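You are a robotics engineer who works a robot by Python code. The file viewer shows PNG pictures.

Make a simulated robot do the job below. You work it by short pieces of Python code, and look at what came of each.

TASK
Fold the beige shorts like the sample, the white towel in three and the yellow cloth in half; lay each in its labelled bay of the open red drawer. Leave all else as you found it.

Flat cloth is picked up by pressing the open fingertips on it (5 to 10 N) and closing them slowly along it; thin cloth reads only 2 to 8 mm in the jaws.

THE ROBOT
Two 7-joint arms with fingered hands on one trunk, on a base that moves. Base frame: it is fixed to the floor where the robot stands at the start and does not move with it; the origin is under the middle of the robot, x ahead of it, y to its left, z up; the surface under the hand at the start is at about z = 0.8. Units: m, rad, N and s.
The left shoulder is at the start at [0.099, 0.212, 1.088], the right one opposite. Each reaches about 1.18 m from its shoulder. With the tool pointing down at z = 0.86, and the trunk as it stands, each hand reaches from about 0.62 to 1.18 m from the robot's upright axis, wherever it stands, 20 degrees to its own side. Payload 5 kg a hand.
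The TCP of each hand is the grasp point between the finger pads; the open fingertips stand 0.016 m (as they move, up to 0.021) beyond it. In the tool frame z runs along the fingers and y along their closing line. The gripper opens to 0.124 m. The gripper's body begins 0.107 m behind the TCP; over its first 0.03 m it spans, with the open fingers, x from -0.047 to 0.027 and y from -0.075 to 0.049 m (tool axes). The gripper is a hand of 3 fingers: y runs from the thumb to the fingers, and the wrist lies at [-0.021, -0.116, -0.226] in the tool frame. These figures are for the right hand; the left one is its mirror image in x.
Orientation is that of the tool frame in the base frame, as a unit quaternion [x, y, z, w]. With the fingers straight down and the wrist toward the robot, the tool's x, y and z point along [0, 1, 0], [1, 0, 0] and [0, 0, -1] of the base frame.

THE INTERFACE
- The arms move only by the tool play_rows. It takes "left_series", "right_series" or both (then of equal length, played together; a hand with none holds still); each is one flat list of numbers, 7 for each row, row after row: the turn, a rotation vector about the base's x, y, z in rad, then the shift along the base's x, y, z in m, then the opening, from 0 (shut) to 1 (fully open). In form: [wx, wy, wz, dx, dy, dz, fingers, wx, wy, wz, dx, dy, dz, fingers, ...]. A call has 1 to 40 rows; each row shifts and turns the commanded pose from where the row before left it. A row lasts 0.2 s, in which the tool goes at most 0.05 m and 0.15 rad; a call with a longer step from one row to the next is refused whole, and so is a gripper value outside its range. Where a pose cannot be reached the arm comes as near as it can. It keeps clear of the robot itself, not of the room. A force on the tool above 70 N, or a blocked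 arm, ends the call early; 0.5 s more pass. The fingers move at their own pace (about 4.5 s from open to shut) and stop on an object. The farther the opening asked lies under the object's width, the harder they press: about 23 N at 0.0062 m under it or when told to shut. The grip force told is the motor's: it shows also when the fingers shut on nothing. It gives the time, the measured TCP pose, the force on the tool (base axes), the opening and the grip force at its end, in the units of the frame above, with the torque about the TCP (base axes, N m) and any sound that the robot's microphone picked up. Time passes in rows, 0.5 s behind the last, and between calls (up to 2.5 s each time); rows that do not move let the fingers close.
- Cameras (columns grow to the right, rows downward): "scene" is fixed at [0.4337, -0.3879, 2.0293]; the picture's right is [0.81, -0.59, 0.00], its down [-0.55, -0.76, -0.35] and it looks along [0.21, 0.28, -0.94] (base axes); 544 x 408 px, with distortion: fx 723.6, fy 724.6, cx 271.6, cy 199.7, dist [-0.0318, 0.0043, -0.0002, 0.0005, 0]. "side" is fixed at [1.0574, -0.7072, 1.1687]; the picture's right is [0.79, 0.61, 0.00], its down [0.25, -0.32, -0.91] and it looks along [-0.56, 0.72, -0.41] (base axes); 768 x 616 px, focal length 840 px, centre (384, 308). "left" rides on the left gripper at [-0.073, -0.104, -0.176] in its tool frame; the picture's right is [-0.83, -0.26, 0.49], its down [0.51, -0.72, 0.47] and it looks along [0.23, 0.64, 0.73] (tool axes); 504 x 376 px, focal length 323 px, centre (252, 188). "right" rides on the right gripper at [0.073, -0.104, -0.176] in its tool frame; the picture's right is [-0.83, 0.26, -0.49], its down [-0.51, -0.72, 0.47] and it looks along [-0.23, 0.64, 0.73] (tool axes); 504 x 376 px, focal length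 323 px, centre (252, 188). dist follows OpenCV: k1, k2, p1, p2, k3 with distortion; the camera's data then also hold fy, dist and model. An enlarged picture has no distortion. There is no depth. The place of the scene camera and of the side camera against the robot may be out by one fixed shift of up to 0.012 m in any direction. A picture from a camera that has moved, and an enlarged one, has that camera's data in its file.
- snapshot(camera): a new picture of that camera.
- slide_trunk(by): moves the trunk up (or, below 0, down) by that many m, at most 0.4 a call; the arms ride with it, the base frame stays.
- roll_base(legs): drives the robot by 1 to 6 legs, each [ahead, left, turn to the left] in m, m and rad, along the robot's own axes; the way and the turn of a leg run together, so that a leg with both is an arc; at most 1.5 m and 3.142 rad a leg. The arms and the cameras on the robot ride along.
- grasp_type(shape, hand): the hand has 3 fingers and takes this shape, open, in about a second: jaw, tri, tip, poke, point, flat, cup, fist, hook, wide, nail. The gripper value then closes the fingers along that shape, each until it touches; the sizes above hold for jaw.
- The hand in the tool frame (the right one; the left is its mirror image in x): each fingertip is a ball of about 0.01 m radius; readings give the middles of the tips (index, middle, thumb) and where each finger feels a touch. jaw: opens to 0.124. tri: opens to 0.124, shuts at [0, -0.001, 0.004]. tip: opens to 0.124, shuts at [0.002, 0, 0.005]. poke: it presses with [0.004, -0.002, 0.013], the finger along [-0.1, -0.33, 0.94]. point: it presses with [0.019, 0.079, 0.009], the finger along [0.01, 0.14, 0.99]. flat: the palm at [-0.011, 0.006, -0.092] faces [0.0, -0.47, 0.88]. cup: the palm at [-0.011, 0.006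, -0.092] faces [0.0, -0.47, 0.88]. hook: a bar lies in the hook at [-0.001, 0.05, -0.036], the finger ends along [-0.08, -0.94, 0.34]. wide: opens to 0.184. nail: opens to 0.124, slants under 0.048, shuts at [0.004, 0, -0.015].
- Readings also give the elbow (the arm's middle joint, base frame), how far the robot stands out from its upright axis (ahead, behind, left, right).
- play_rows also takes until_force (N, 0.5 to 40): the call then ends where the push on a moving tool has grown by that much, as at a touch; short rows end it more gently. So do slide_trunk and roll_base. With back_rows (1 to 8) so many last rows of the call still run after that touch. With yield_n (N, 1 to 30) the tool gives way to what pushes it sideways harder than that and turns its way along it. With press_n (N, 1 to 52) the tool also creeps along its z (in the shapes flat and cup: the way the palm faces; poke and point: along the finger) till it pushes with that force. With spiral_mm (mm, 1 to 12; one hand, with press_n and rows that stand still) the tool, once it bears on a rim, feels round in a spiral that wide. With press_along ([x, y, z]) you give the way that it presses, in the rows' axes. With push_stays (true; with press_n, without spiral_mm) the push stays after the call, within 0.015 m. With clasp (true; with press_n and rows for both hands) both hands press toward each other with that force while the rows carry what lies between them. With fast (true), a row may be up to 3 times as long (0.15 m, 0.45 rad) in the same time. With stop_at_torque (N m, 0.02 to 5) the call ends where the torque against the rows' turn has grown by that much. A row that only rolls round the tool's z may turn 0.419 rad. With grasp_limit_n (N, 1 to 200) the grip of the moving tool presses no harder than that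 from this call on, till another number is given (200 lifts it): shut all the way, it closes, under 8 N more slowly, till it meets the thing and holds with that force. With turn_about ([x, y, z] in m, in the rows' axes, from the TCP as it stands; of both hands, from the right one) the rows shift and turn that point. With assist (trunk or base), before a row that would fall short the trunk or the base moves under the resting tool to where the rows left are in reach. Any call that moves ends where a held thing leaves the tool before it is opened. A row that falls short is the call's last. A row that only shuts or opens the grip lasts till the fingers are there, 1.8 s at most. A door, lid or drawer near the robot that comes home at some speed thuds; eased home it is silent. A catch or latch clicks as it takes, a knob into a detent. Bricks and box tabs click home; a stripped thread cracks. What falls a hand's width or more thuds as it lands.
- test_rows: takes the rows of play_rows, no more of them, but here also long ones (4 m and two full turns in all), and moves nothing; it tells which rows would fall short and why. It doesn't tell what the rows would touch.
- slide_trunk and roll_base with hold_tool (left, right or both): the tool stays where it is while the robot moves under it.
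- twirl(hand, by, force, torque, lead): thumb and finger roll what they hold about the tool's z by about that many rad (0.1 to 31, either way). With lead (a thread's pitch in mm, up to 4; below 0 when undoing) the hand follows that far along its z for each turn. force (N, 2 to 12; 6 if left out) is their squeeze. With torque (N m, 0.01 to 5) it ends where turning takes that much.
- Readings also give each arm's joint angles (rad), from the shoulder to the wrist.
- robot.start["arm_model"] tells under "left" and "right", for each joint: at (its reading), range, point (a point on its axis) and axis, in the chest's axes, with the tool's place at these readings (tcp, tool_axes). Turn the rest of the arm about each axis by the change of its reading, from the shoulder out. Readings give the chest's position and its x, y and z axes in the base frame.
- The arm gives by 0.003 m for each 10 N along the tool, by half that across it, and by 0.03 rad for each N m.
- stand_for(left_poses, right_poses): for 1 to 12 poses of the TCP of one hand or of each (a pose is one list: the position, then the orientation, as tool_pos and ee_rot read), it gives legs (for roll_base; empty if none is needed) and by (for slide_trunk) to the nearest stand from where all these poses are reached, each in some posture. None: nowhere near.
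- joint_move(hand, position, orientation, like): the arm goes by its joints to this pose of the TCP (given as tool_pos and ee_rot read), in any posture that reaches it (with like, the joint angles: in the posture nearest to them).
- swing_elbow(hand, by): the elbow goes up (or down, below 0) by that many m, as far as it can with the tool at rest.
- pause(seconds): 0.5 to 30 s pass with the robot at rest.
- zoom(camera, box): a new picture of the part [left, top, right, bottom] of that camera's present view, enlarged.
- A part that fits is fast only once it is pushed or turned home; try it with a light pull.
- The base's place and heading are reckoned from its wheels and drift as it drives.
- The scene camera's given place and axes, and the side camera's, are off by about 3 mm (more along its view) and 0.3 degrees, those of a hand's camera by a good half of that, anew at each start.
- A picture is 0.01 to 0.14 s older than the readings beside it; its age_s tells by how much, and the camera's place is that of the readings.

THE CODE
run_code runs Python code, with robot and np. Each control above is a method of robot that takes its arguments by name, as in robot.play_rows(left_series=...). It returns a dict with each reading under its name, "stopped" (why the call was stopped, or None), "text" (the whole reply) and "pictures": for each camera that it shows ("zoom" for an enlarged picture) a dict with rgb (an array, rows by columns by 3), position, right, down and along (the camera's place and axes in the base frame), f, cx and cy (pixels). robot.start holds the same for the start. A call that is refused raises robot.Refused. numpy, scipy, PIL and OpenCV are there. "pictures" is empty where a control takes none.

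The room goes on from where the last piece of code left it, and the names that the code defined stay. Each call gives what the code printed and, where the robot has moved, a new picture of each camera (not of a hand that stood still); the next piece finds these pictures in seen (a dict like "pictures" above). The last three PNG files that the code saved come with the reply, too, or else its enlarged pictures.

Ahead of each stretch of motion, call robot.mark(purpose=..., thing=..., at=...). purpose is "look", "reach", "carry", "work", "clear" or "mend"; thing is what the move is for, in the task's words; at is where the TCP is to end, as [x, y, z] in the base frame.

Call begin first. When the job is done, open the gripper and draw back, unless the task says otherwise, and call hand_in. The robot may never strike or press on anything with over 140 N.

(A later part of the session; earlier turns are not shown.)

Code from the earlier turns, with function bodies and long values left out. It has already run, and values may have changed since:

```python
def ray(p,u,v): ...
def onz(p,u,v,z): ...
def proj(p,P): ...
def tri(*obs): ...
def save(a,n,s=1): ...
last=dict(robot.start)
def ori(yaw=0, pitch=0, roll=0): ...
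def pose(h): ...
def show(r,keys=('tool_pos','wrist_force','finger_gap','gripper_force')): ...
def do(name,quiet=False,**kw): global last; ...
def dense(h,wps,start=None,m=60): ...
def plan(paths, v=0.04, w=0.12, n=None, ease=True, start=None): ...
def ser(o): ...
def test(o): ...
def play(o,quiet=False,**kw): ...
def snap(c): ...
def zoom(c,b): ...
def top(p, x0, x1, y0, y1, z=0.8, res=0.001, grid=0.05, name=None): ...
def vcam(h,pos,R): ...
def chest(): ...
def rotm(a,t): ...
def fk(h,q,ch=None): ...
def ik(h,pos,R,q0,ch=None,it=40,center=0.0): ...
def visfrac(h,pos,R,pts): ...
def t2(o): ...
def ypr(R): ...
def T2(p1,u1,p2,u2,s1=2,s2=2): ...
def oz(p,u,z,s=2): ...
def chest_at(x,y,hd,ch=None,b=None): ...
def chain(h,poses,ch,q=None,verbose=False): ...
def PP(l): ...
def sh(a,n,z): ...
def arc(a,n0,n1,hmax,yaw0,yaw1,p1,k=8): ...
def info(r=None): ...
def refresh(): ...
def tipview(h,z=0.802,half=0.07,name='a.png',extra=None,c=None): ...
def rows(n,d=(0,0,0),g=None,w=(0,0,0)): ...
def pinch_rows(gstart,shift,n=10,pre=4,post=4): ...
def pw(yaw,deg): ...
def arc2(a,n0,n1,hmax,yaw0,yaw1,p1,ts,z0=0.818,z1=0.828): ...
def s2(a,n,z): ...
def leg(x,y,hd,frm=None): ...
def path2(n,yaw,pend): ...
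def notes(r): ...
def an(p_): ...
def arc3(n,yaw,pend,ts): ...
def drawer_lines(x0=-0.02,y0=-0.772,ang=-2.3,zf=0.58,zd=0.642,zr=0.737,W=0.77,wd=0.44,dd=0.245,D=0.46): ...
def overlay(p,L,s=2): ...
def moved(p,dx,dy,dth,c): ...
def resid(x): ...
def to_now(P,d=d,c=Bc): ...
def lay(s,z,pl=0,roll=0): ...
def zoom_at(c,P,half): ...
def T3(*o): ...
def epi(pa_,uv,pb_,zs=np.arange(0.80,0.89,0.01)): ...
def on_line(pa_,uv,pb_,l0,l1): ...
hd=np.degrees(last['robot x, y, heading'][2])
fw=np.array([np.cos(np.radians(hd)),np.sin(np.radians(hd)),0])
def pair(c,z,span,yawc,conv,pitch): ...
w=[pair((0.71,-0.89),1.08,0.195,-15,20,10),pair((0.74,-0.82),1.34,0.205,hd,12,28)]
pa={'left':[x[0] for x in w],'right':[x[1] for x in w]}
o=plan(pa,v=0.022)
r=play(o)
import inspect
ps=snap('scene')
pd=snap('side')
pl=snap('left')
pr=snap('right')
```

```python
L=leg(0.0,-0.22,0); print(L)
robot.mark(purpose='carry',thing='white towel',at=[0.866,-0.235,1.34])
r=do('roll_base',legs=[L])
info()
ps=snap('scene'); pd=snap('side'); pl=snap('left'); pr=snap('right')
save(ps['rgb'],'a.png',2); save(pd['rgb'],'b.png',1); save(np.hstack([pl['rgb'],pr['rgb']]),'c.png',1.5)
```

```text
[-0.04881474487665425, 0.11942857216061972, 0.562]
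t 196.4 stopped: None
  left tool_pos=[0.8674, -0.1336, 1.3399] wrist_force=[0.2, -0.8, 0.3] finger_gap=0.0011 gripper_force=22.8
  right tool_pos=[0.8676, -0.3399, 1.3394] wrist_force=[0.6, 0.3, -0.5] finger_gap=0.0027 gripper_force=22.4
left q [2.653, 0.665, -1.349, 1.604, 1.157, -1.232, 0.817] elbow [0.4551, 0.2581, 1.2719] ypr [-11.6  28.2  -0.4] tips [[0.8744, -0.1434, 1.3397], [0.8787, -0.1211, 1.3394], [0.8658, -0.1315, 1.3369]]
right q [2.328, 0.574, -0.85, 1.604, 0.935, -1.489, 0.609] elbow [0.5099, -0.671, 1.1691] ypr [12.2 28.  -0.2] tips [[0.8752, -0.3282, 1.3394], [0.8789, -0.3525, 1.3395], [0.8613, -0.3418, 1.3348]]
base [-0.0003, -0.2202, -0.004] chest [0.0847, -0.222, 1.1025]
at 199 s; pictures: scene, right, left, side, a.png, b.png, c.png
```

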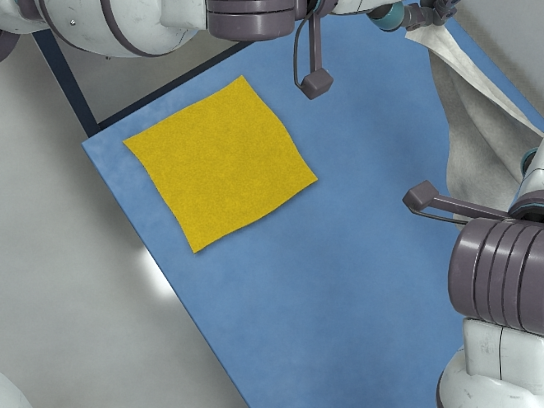

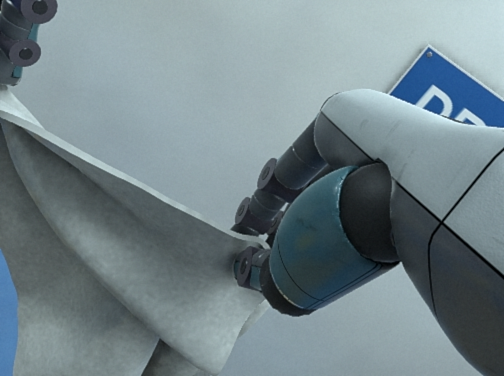

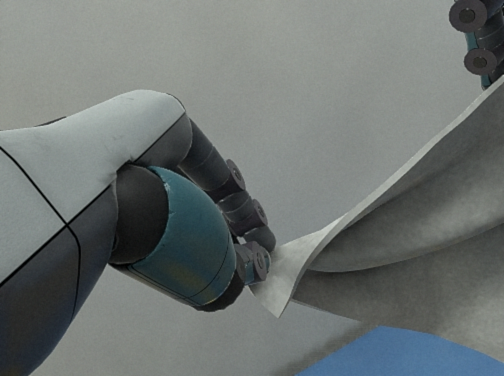

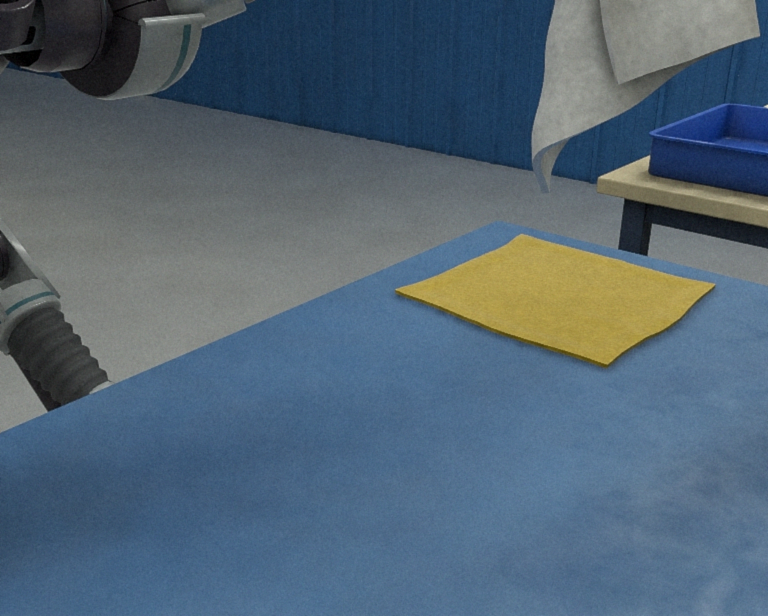

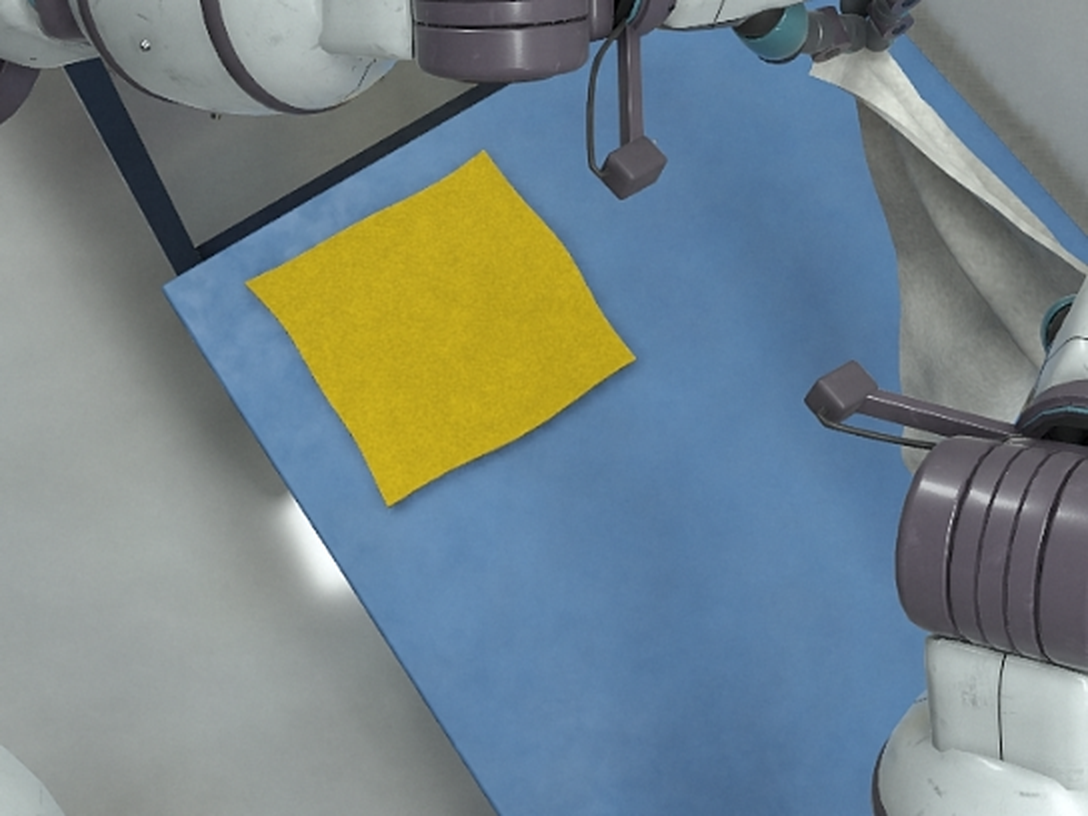

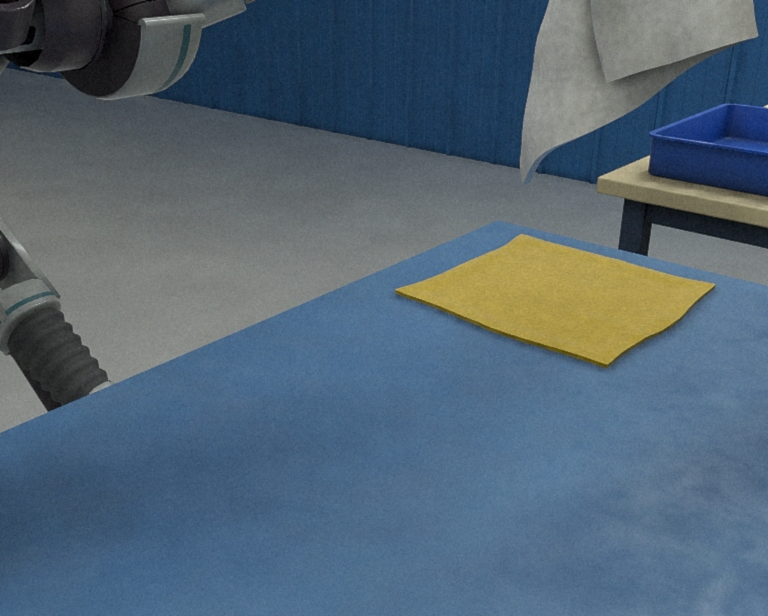

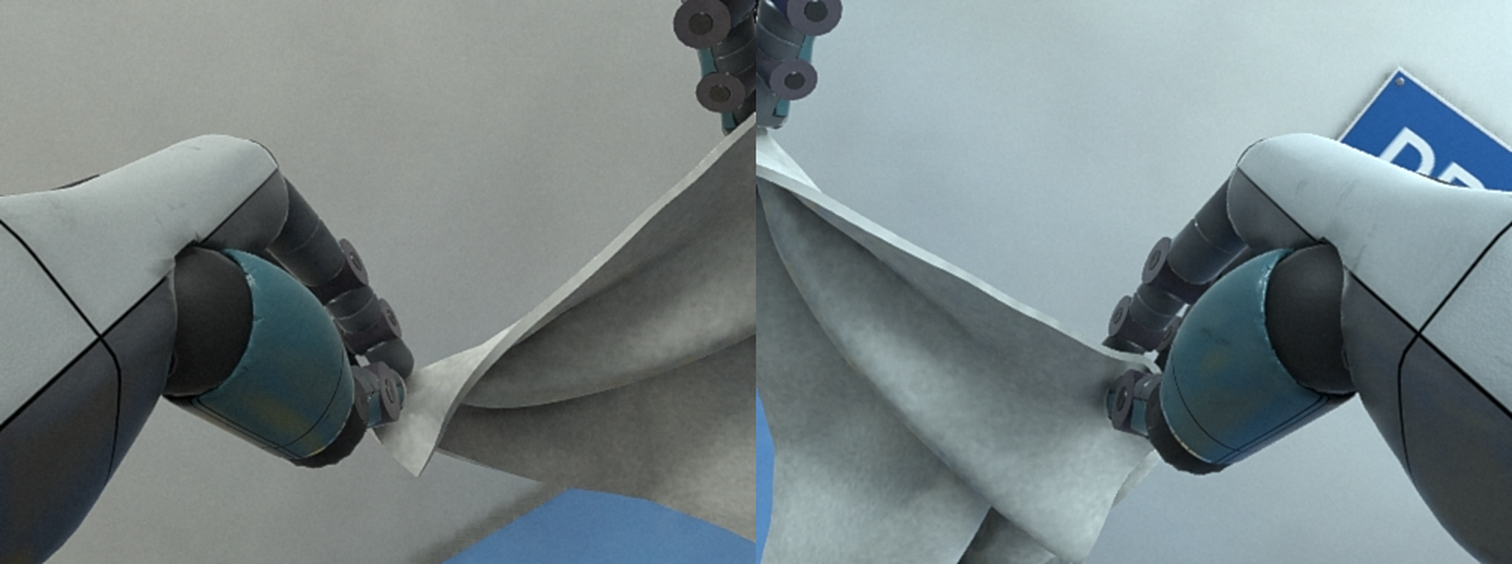

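```python
zs=zoom('scene',[380,0,544,250]); zd=zoom('side',[480,0,768,220]); zr=zoom('right',[0,60,330,376])
save(zs['rgb'],'a.png',1); save(zd['rgb'],'b.png',1); save(zr['rgb'],'c.png',1)
print(zs['rgb'].shape,zd['rgb'].shape,zr['rgb'].shape)
```

```text
(410, 544, 3) (616, 768, 3) (376, 504, 3)
at 200 s; pictures: a.png, b.png, c.png
```

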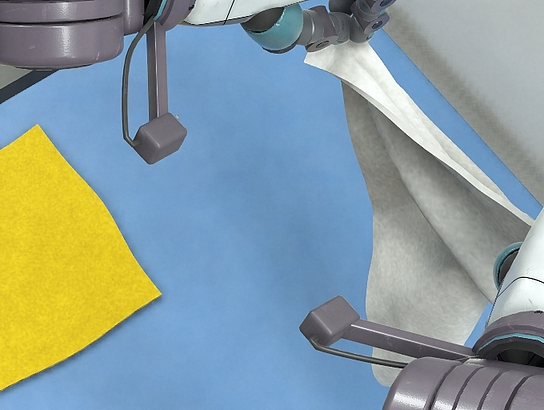

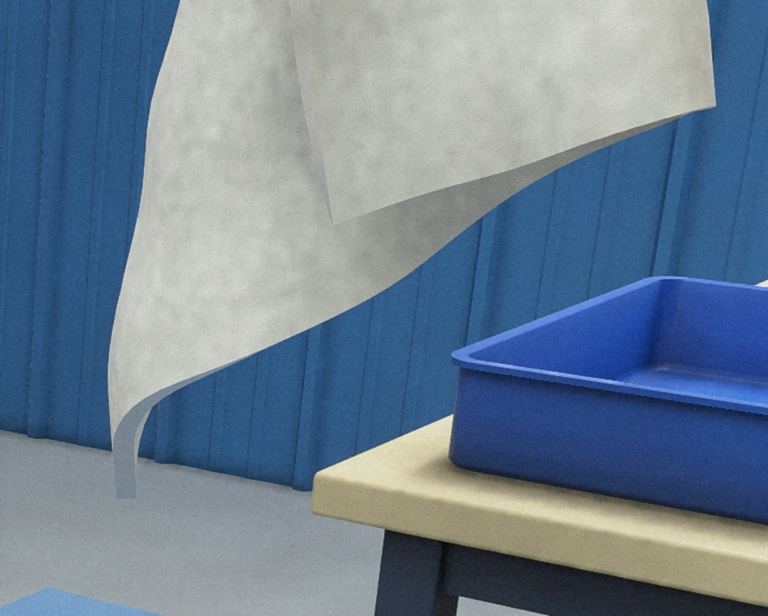

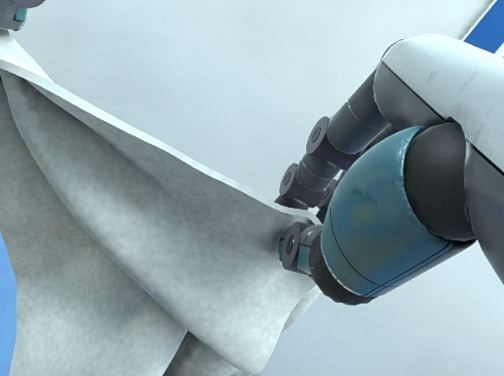

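```python
print(tri((zs,388,386),(zd,125,497)))
for nm,(u,v) in dict(low=(125,497),flap=(333,222),fold=(716,105),ledge=(178,0),flapedge=(295,0),foldtop=(708,0)).items():
    o,d=ray(zd,u,v)
    print(nm,[ (o+d*(x-o[0])/d[0]).round(3).tolist() for x in (0.80,0.85,0.88,0.92)])
zl=zoom('left',[230,60,504,376]); save(zl['rgb'],'a.png',1.5)
zs2=zoom('scene',[420,150,544,260]); save(zs2['rgb'],'b.png',1.5)
zs3=zoom('scene',[390,0,544,150]); save(zs3['rgb'],'c.png',1.5)
```

```text
(array([ 0.8352, -0.2908,  1.0363]), [0.0005472921530008166, 0.0005472921530009367])
low [[0.8, -0.224, 1.015], [0.85, -0.318, 1.045], [0.88, -0.374, 1.063], [0.92, -0.449, 1.087]]
flap [[0.8, -0.116, 1.068], [0.85, -0.231, 1.088], [0.88, -0.3, 1.1], [0.92, -0.392, 1.115]]
fold [[0.8, 0.229, 1.069], [0.85, 0.047, 1.088], [0.88, -0.062, 1.1], [0.92, -0.207, 1.115]]
ledge [[0.8, -0.215, 1.131], [0.85, -0.311, 1.138], [0.88, -0.368, 1.143], [0.92, -0.445, 1.148]]
flapedge [[0.8, -0.153, 1.127], [0.85, -0.261, 1.135], [0.88, -0.325, 1.14], [0.92, -0.411, 1.147]]
foldtop [[0.8, 0.197, 1.108], [0.85, 0.021, 1.12], [0.88, -0.084, 1.127], [0.92, -0.225, 1.136]]
at 200 s; pictures: a.png, b.png, c.png
```

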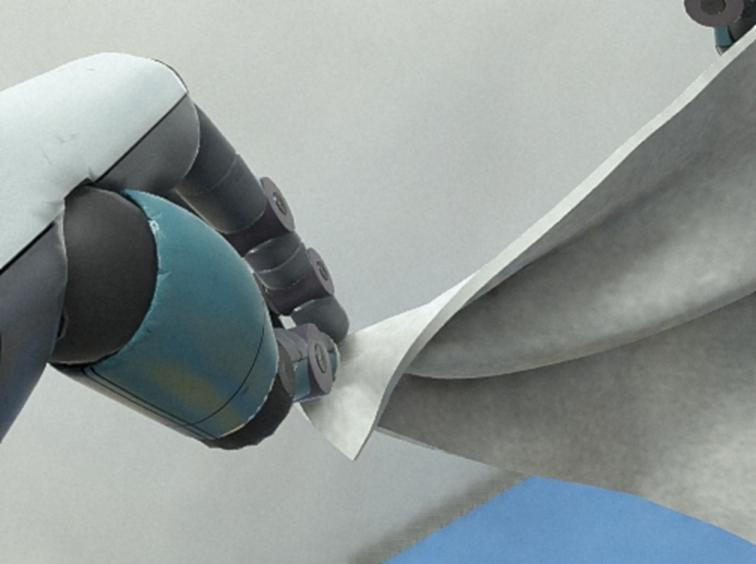

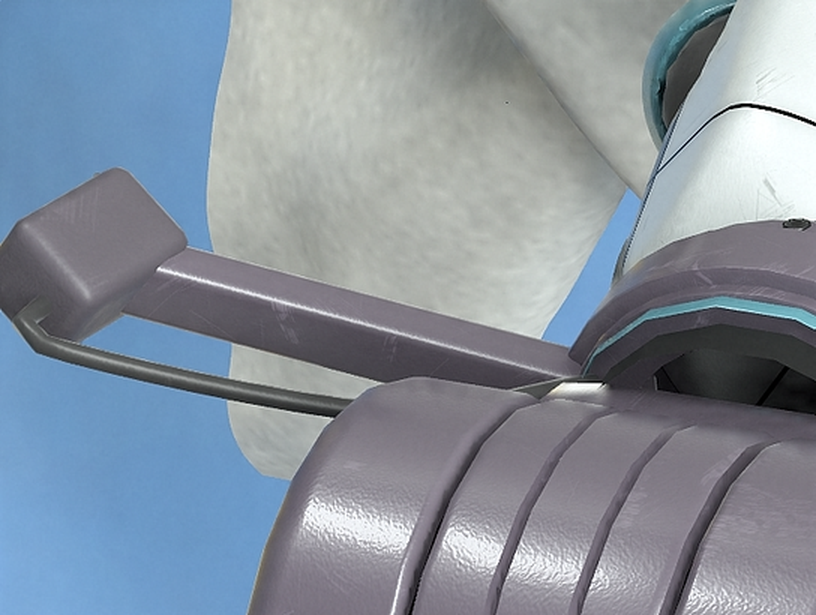

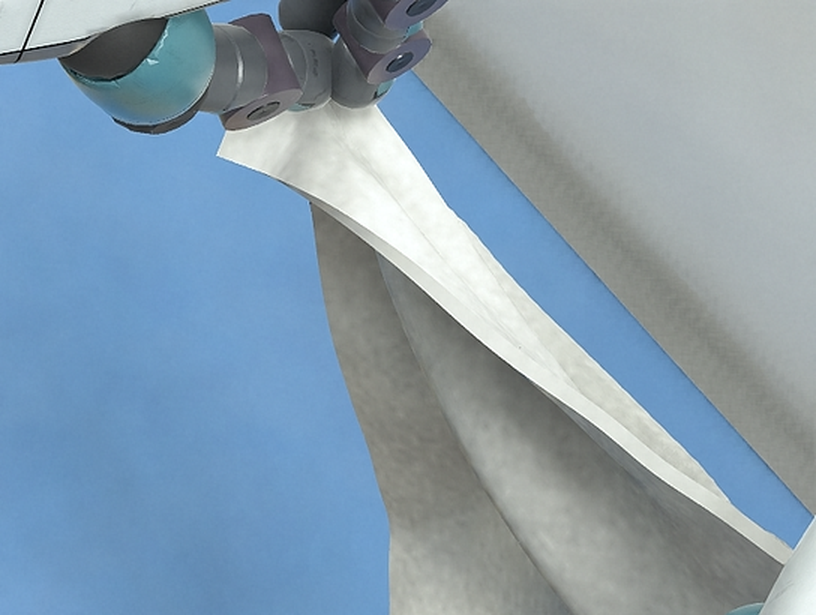

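```python
pl_,Rl=pose('left'); pr_,Rr=pose('right')
d=np.array([-0.02,-0.02,-0.215])
o=plan({'left':[(pl_+d,ori(-12,22),0)],'right':[(pr_+d,ori(12,22),0)]},v=0.03)
print(t2(o))
robot.mark(purpose='carry',thing='white towel',at=list(pr_+d))
r=play(o)
do('pause',seconds=1.0)
info()
ps=snap('scene'); pd=snap('side'); pl=snap('left'); pr=snap('right')
zd=zoom('side',[330,0,768,400])
save(ps['rgb'],'a.png',2); save(zd['rgb'],'b.png',1.3); save(np.hstack([pl['rgb'],pr['rgb']]),'c.png',1.5)
```

```text
every row is in reach
t 202.3 stopped: None
  left tool_pos=[0.8464, -0.1531, 1.1249] wrist_force=[0.6, -0.5, 0.2] finger_gap=0.0011 gripper_force=23.4
  right tool_pos=[0.8468, -0.3591, 1.1243] wrist_force=[0.5, 0.4, -0.8] finger_gap=0.0027 gripper_force=22.7
t 203.7 stopped: None
  left tool_pos=[0.8466, -0.1533, 1.1251] wrist_force=[0.4, -0.8, 0.2] finger_gap=0.0011 gripper_force=22.9
  right tool_pos=[0.847, -0.3599, 1.1245] wrist_force=[0.5, 0.6, -0.4] finger_gap=0.0027 gripper_force=23.3
left q [2.447, 0.749, -1.454, 1.876, 0.979, -1.19, 1.038] elbow [0.463, 0.2891, 1.188] ypr [-12.   22.    0.1] tips [[0.8535, -0.1631, 1.1239], [0.8579, -0.1408, 1.1238], [0.8447, -0.1511, 1.1223]]
right q [2.025, 0.745, -0.892, 1.89, 0.873, -1.405, 0.735] elbow [0.4691, -0.7382, 1.0499] ypr [12. 22. -0.] tips [[0.8545, -0.3482, 1.1235], [0.8583, -0.3725, 1.1237], [0.8403, -0.3618, 1.1206]]
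base [-0.0004, -0.2202, -0.004] chest [0.0843, -0.2217, 1.1033]
at 204 s; pictures: scene, right, left, side, a.png, b.png, c.png
```

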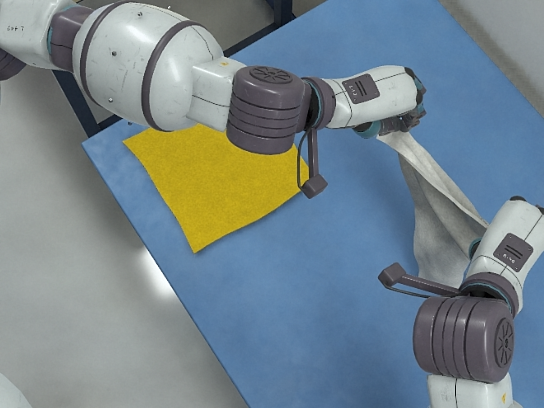

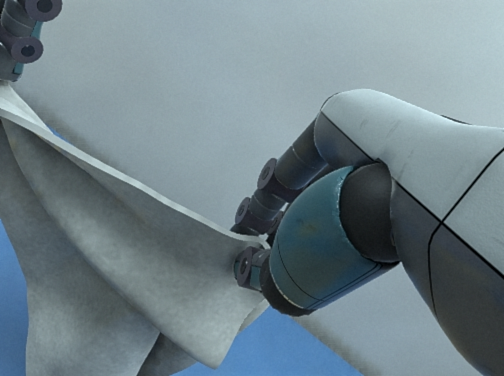

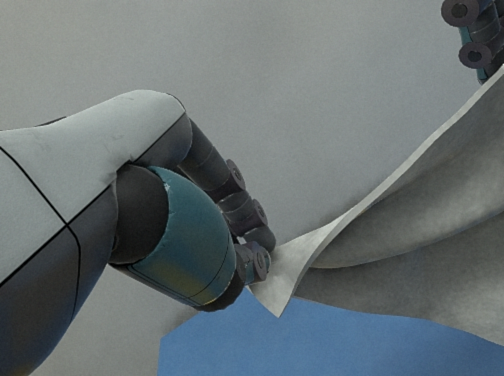

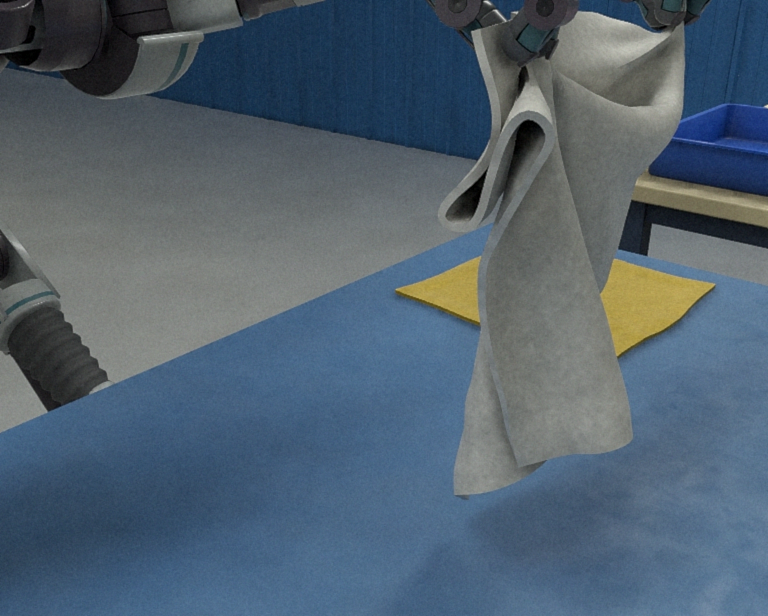

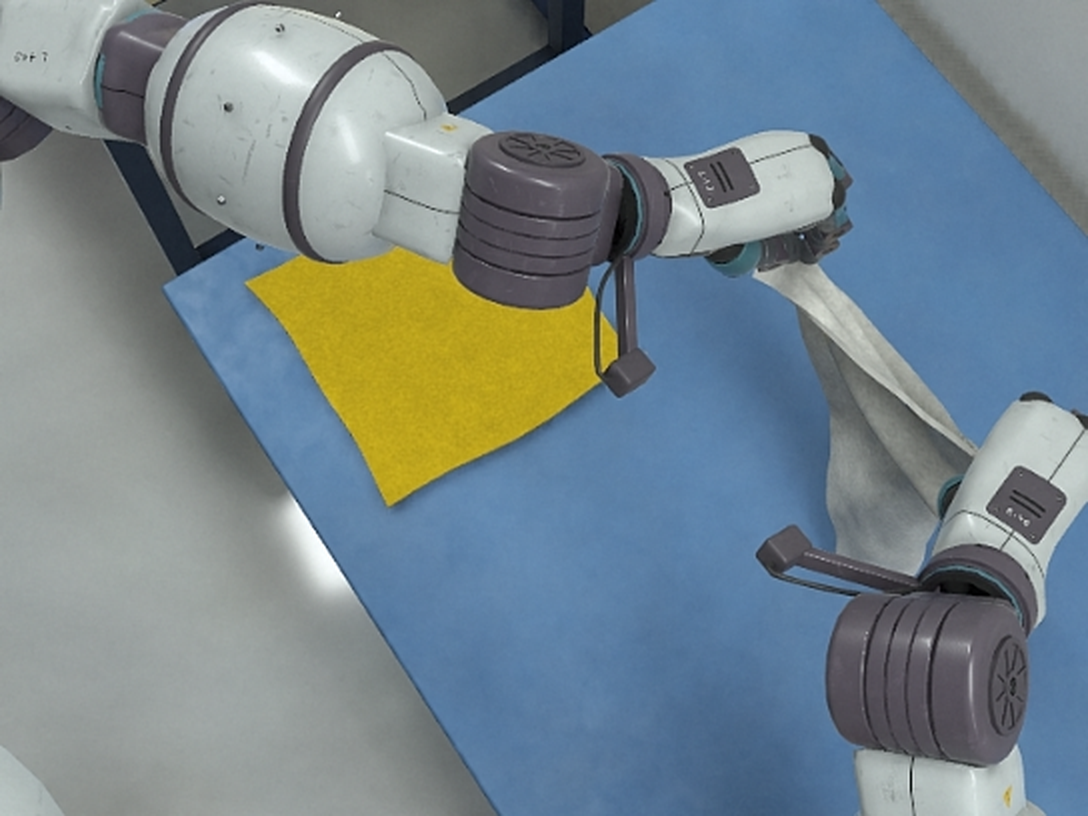

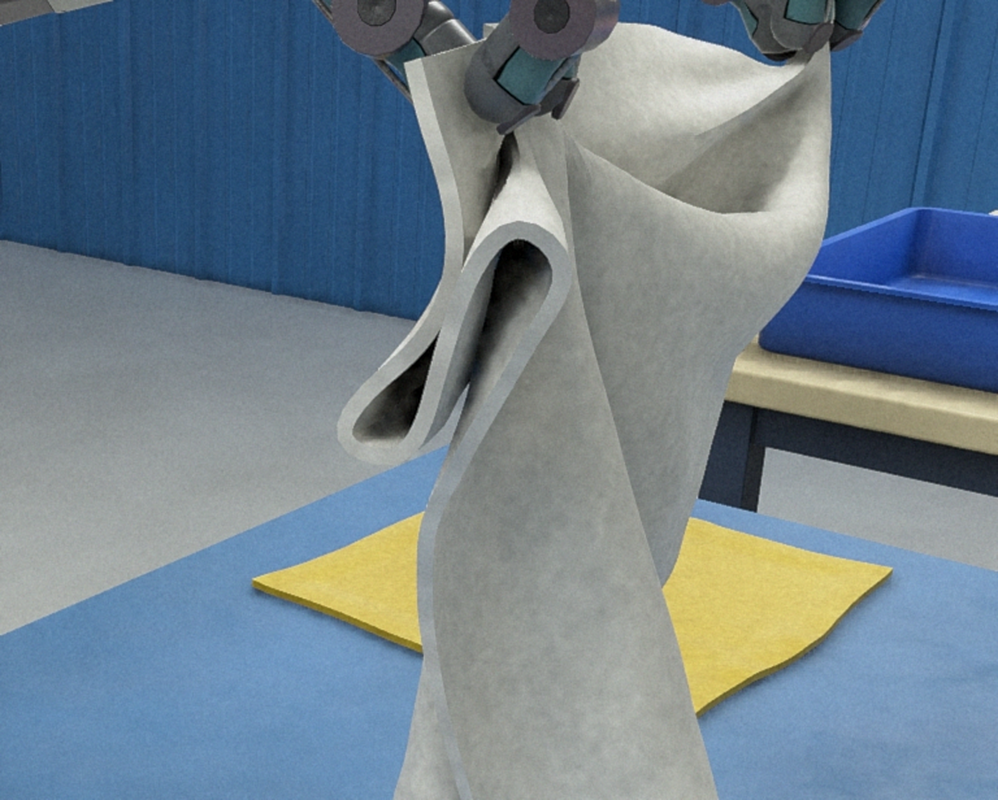

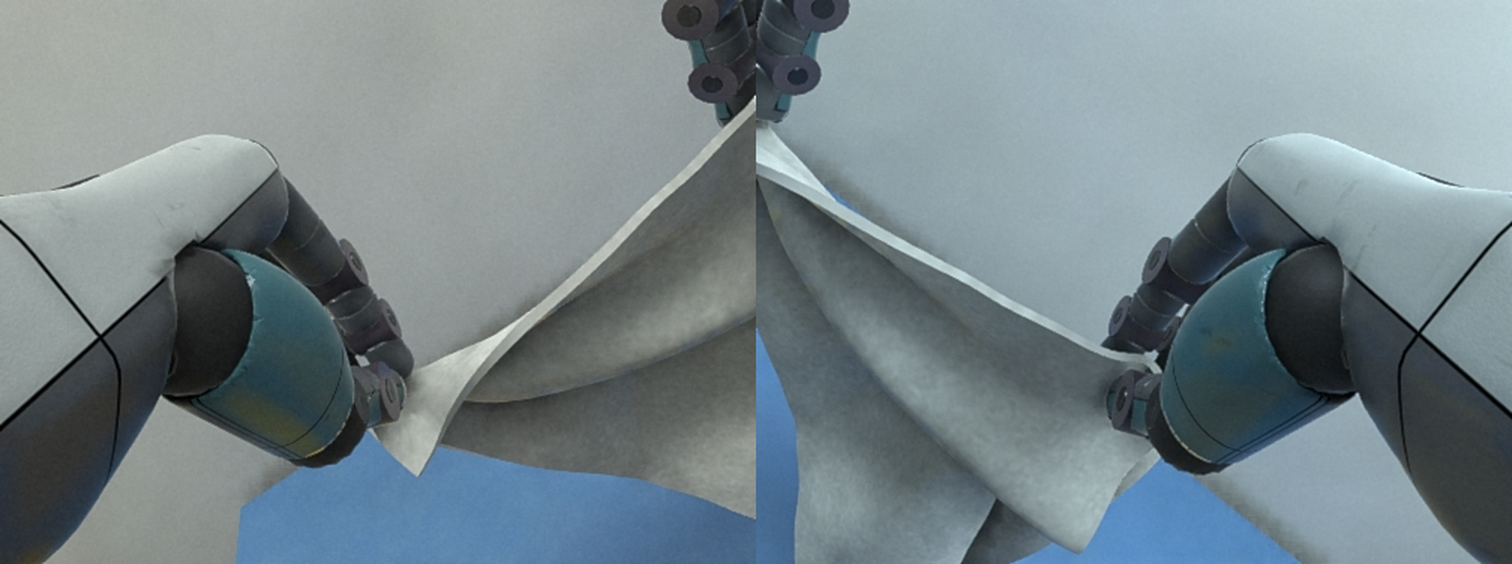

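```python
z1=zoom('side',[440,0,600,128]); z2=zoom('side',[580,0,740,128]); z3=zoom('side',[400,200,720,520])
save(z1['rgb'],'a.png',1.2); save(z2['rgb'],'b.png',1.2); save(z3['rgb'],'c.png',1.2)
print(last['text'])
```

```text
clock: 203.7
left_tool_pos: [0.8466, -0.1533, 1.1251]
left_ee_rot: [0.763, 0.618, 0.121, 0.148]
left_wrist_force: [0.4, -0.8, 0.2]
left_mean force: [0.27, -0.79, 0.2]
left_torque: [0.05, 0.09, 0.02]
left_finger_gap: 0.0011
left_gripper_force: 22.9
left_shape: jaw
left_fingertips: [[-0.0082, 0.0077, 0.0044], [0.0146, 0.0073, 0.0044], [0.0017, -0.0032, 0.0017]]
left_joint angles: [2.447, 0.749, -1.454, 1.876, 0.979, -1.19, 1.038]
left_elbow: [0.463, 0.2891, 1.188]
right_tool_pos: [0.847, -0.3599, 1.1245]
right_ee_rot: [0.618, 0.763, 0.148, 0.12]
right_wrist_force: [0.5, 0.6, -0.4]
right_mean force: [0.49, 0.55, -0.57]
right_torque: [-0.04, 0.06, -0.02]
right_finger_gap: 0.0027
right_gripper_force: 23.3
right_shape: jaw
right_fingertips: [[0.0099, 0.0087, 0.0046], [-0.0147, 0.0075, 0.0039], [-0.0005, -0.0079, 0.001]]
right_joint angles: [2.025, 0.745, -0.892, 1.89, 0.873, -1.405, 0.735]
right_elbow: [0.4691, -0.7382, 1.0499]
trunk travel left (down, up): [-0.28, 0.284]
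robot x, y, heading: [-0.0004, -0.2202, -0.004]
stands out: [0.9, 0.3, 0.59, 0.61]
chest position: [0.0843, -0.2217, 1.1033]
chest axes: [[0.8101, -0.001, -0.5863], [0.0012, 1.0, 0.0], [0.5863, -0.0007, 0.8101]]
at 204 s; pictures: a.png, b.png, c.png
```

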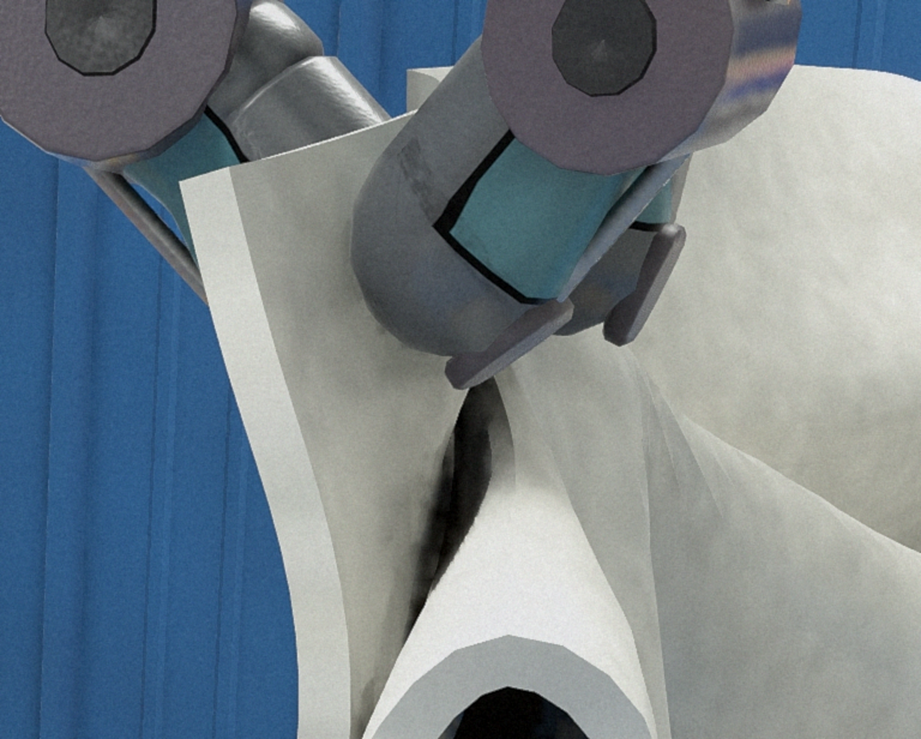

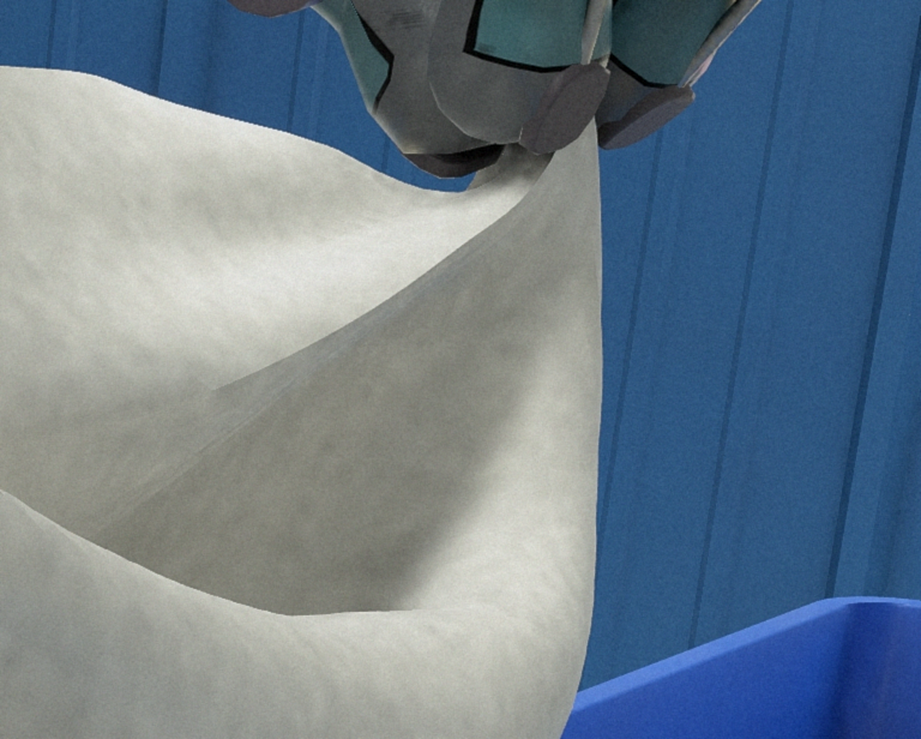

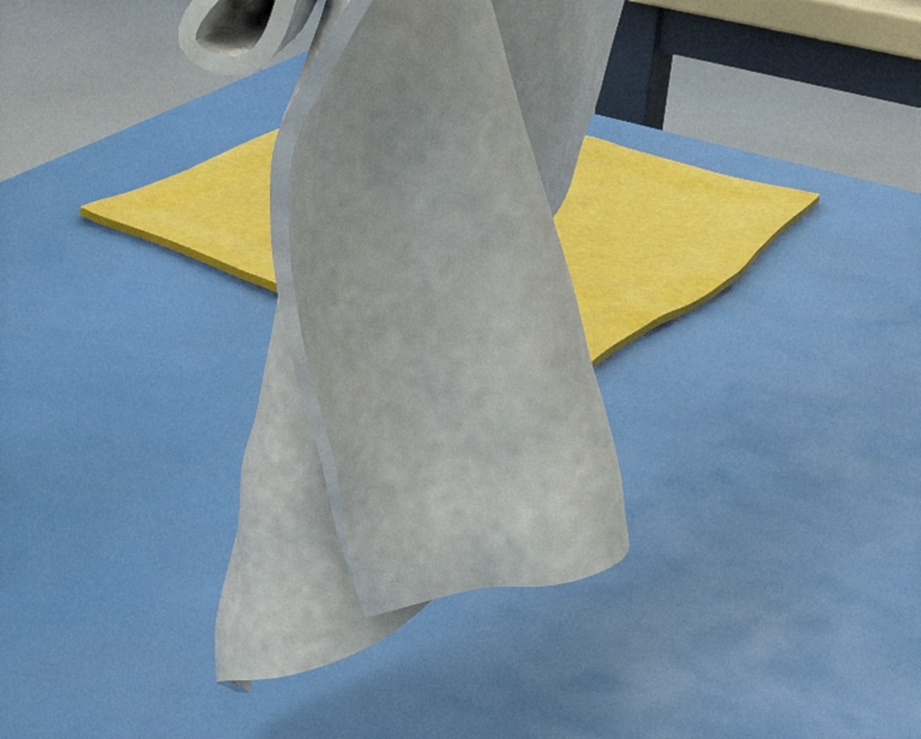

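```python
yl,yr=-0.165,-0.368
W=[(0.80,1.03,20),(0.77,0.925,14),(0.69,0.865,6),(0.64,0.833,0)]
o=plan({'left':[(np.array([x,yl,z+(0.01 if z<0.85 else 0)]),ori(-12,max(p,6)),0) for x,z,p in W],'right':[(np.array([x,yr,z]),ori(12,p),0) for x,z,p in W]},v=0.03)
print(len(o['left']),t2(o))
robot.mark(purpose='mend',thing='white towel',at=[0.64,yr,0.833])
r=play(o)
info()
ps=snap('scene'); pd=snap('side'); pr=snap('right')
zd=zoom_at('side',[0.70,-0.33,0.83],0.16)
save(ps['rgb'],'a.png',2); save(zd['rgb'],'b.png',1.3); save(pr['rgb'],'c.png',2)
```

```text
15 every row is in reach
t 207.8 stopped: None
  left tool_pos=[0.6395, -0.1648, 0.8431] wrist_force=[0.4, -0.4, 0.2] finger_gap=0.0011 gripper_force=22.8
  right tool_pos=[0.6402, -0.3682, 0.8342] wrist_force=[0.6, 0.3, 0.0] finger_gap=0.0027 gripper_force=23.2
left q [2.175, 0.841, -1.642, 2.349, 0.761, -1.351, 1.408] elbow [0.4461, 0.3231, 1.0811] ypr [-11.9   5.9   0.1] tips [[0.6457, -0.1745, 0.8395], [0.6501, -0.1521, 0.8395], [0.6369, -0.1625, 0.8411]]
right q [1.649, 0.965, -1.028, 2.325, 0.848, -1.48, 0.997] elbow [0.3639, -0.8088, 0.952] ypr [11.9  0.1  0.2] tips [[0.6467, -0.3567, 0.8297], [0.6506, -0.381, 0.8303], [0.6325, -0.3703, 0.8327]]
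base [-0.0004, -0.2202, -0.004] chest [0.0842, -0.2217, 1.103]
at 208 s; pictures: scene, right, left, side, a.png, b.png, c.png
```

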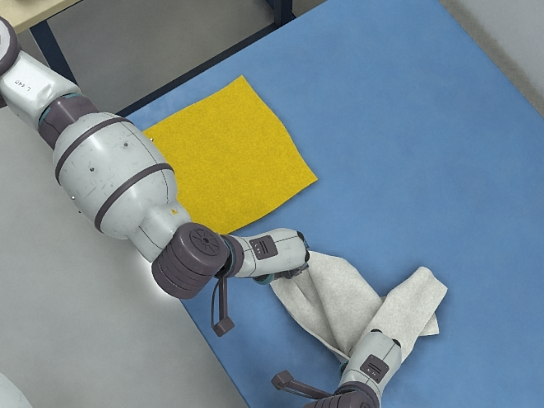

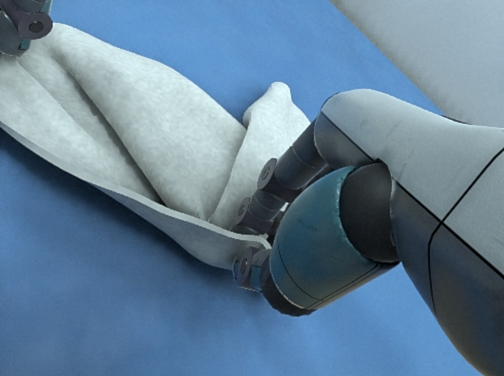

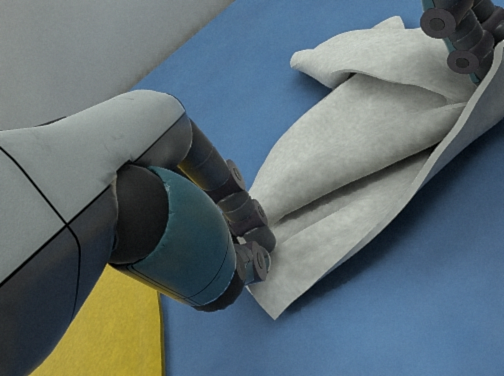

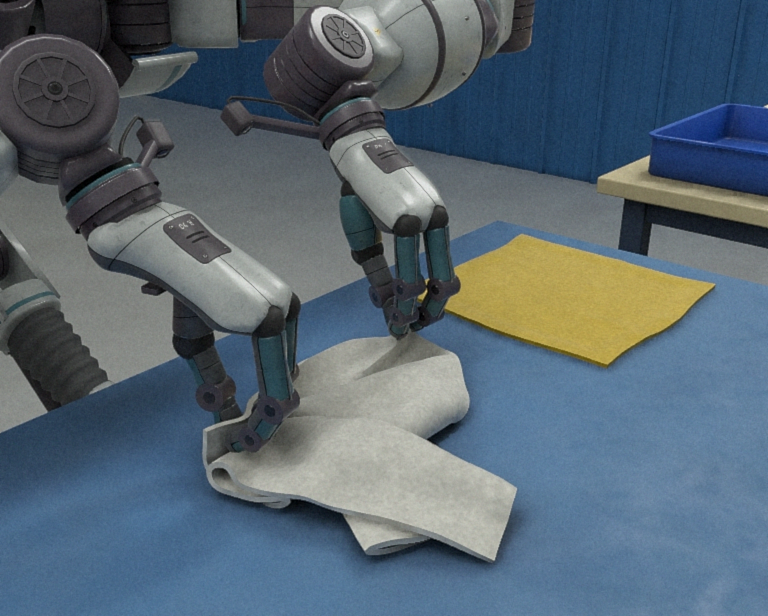

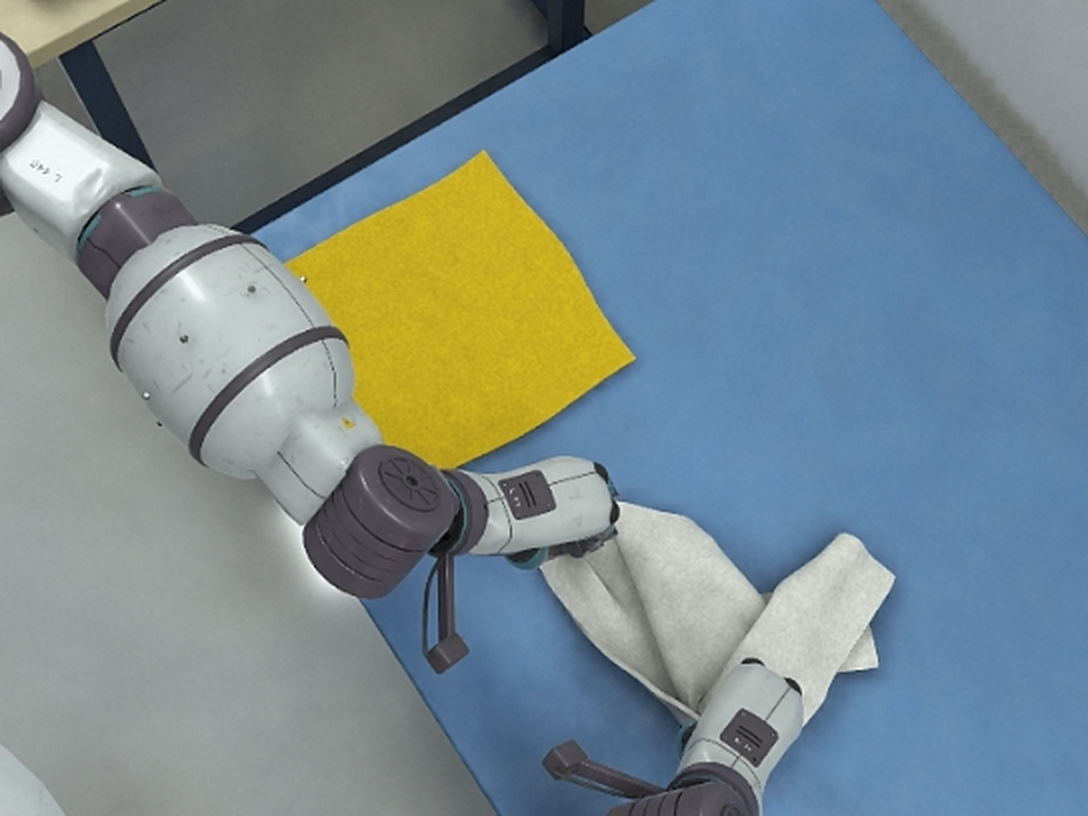

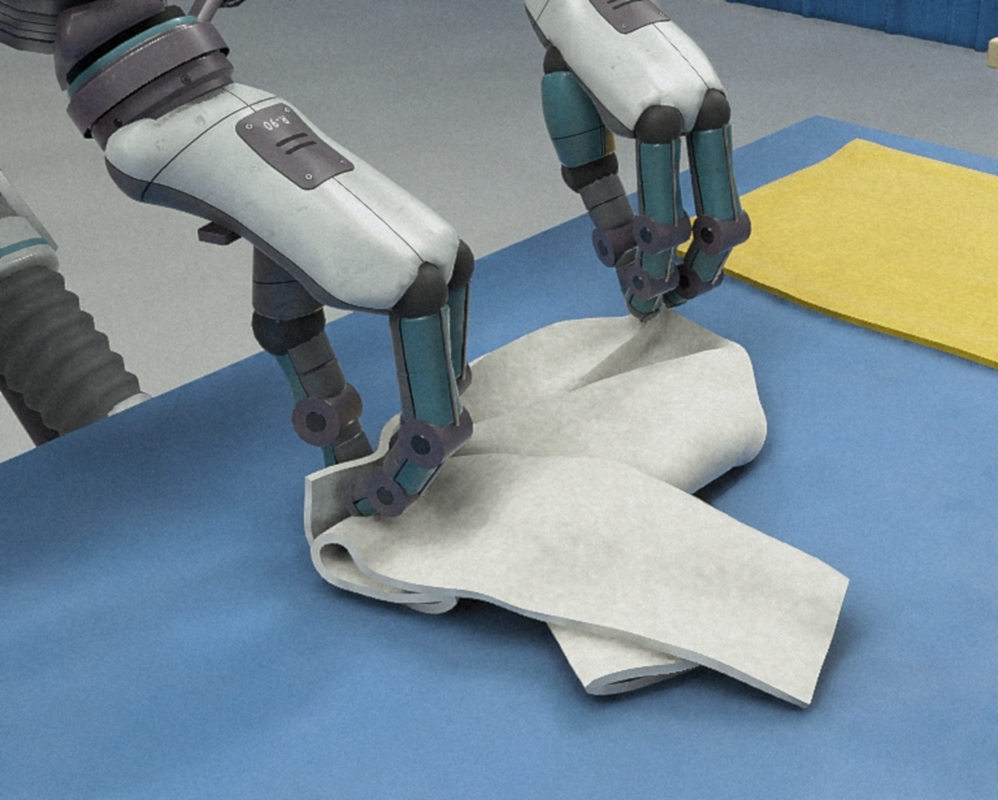

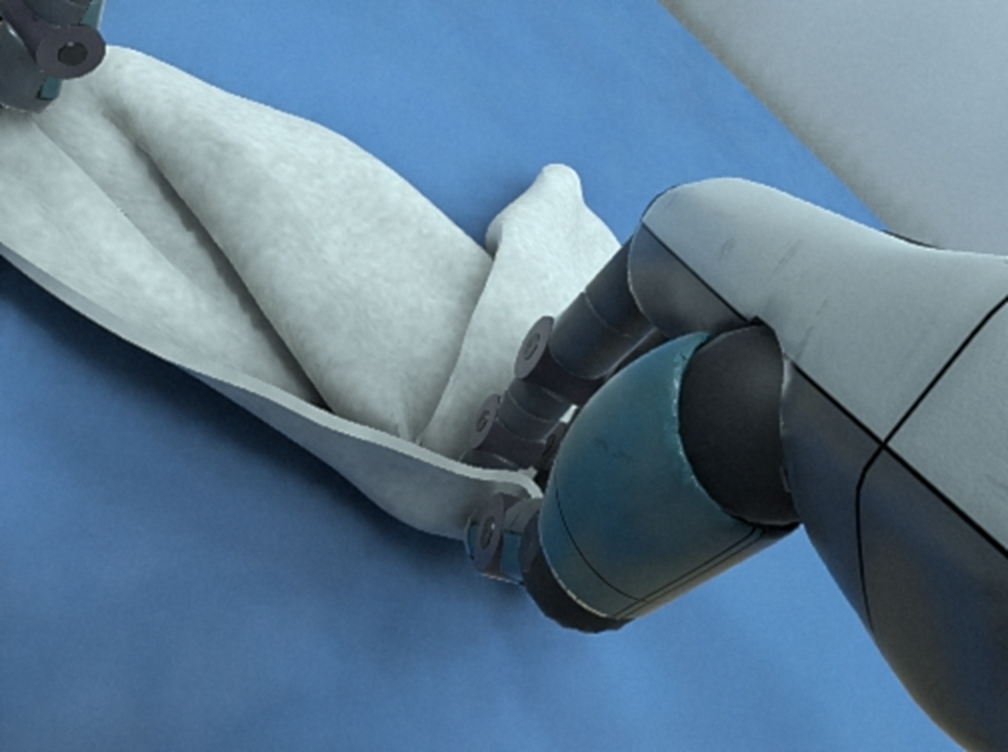

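```python
f=np.array([np.cos(np.radians(12)),np.sin(np.radians(12)),0])
g1=0.42
a=np.vstack([rows(10,f*0.021+np.array([0,0,-0.001]),np.linspace(0,g1,11)[1:]),rows(2,g=g1)])
robot.mark(purpose='mend',thing='white towel',at=list(pose('right')[0]+f*0.021))
r=play({'right':a})
info()
pr=snap('right')
zd=zoom_at('side',[0.66,-0.38,0.83],0.07)
save(zd['rgb'],'b.png',1.3); save(pr['rgb'],'c.png',2)
```

```text
t 210.6 stopped: None
  left tool_pos=[0.6398, -0.165, 0.8431] wrist_force=[0.6, -0.2, 0.3] finger_gap=0.0011 gripper_force=23.3
  right tool_pos=[0.6613, -0.3631, 0.8324] wrist_force=[-0.3, -0.2, 0.2] finger_gap=0.05 gripper_force=0.1
left q [2.176, 0.841, -1.642, 2.347, 0.764, -1.351, 1.407] elbow [0.4472, 0.3223, 1.0811] ypr [-11.9   5.8   0. ] tips [[0.646, -0.1747, 0.8395], [0.6504, -0.1523, 0.8395], [0.6372, -0.1627, 0.8411]]
right q [1.656, 0.932, -1.03, 2.272, 0.846, -1.475, 0.97] elbow [0.3751, -0.8, 0.9473] ypr [12.   0.   0.2] tips [[0.6951, -0.3464, 0.8277], [0.6986, -0.37, 0.8288], [0.6256, -0.371, 0.8287]]
base [-0.0004, -0.2202, -0.004] chest [0.0843, -0.2217, 1.103]
at 211 s; pictures: scene, right, side, b.png, c.png
```

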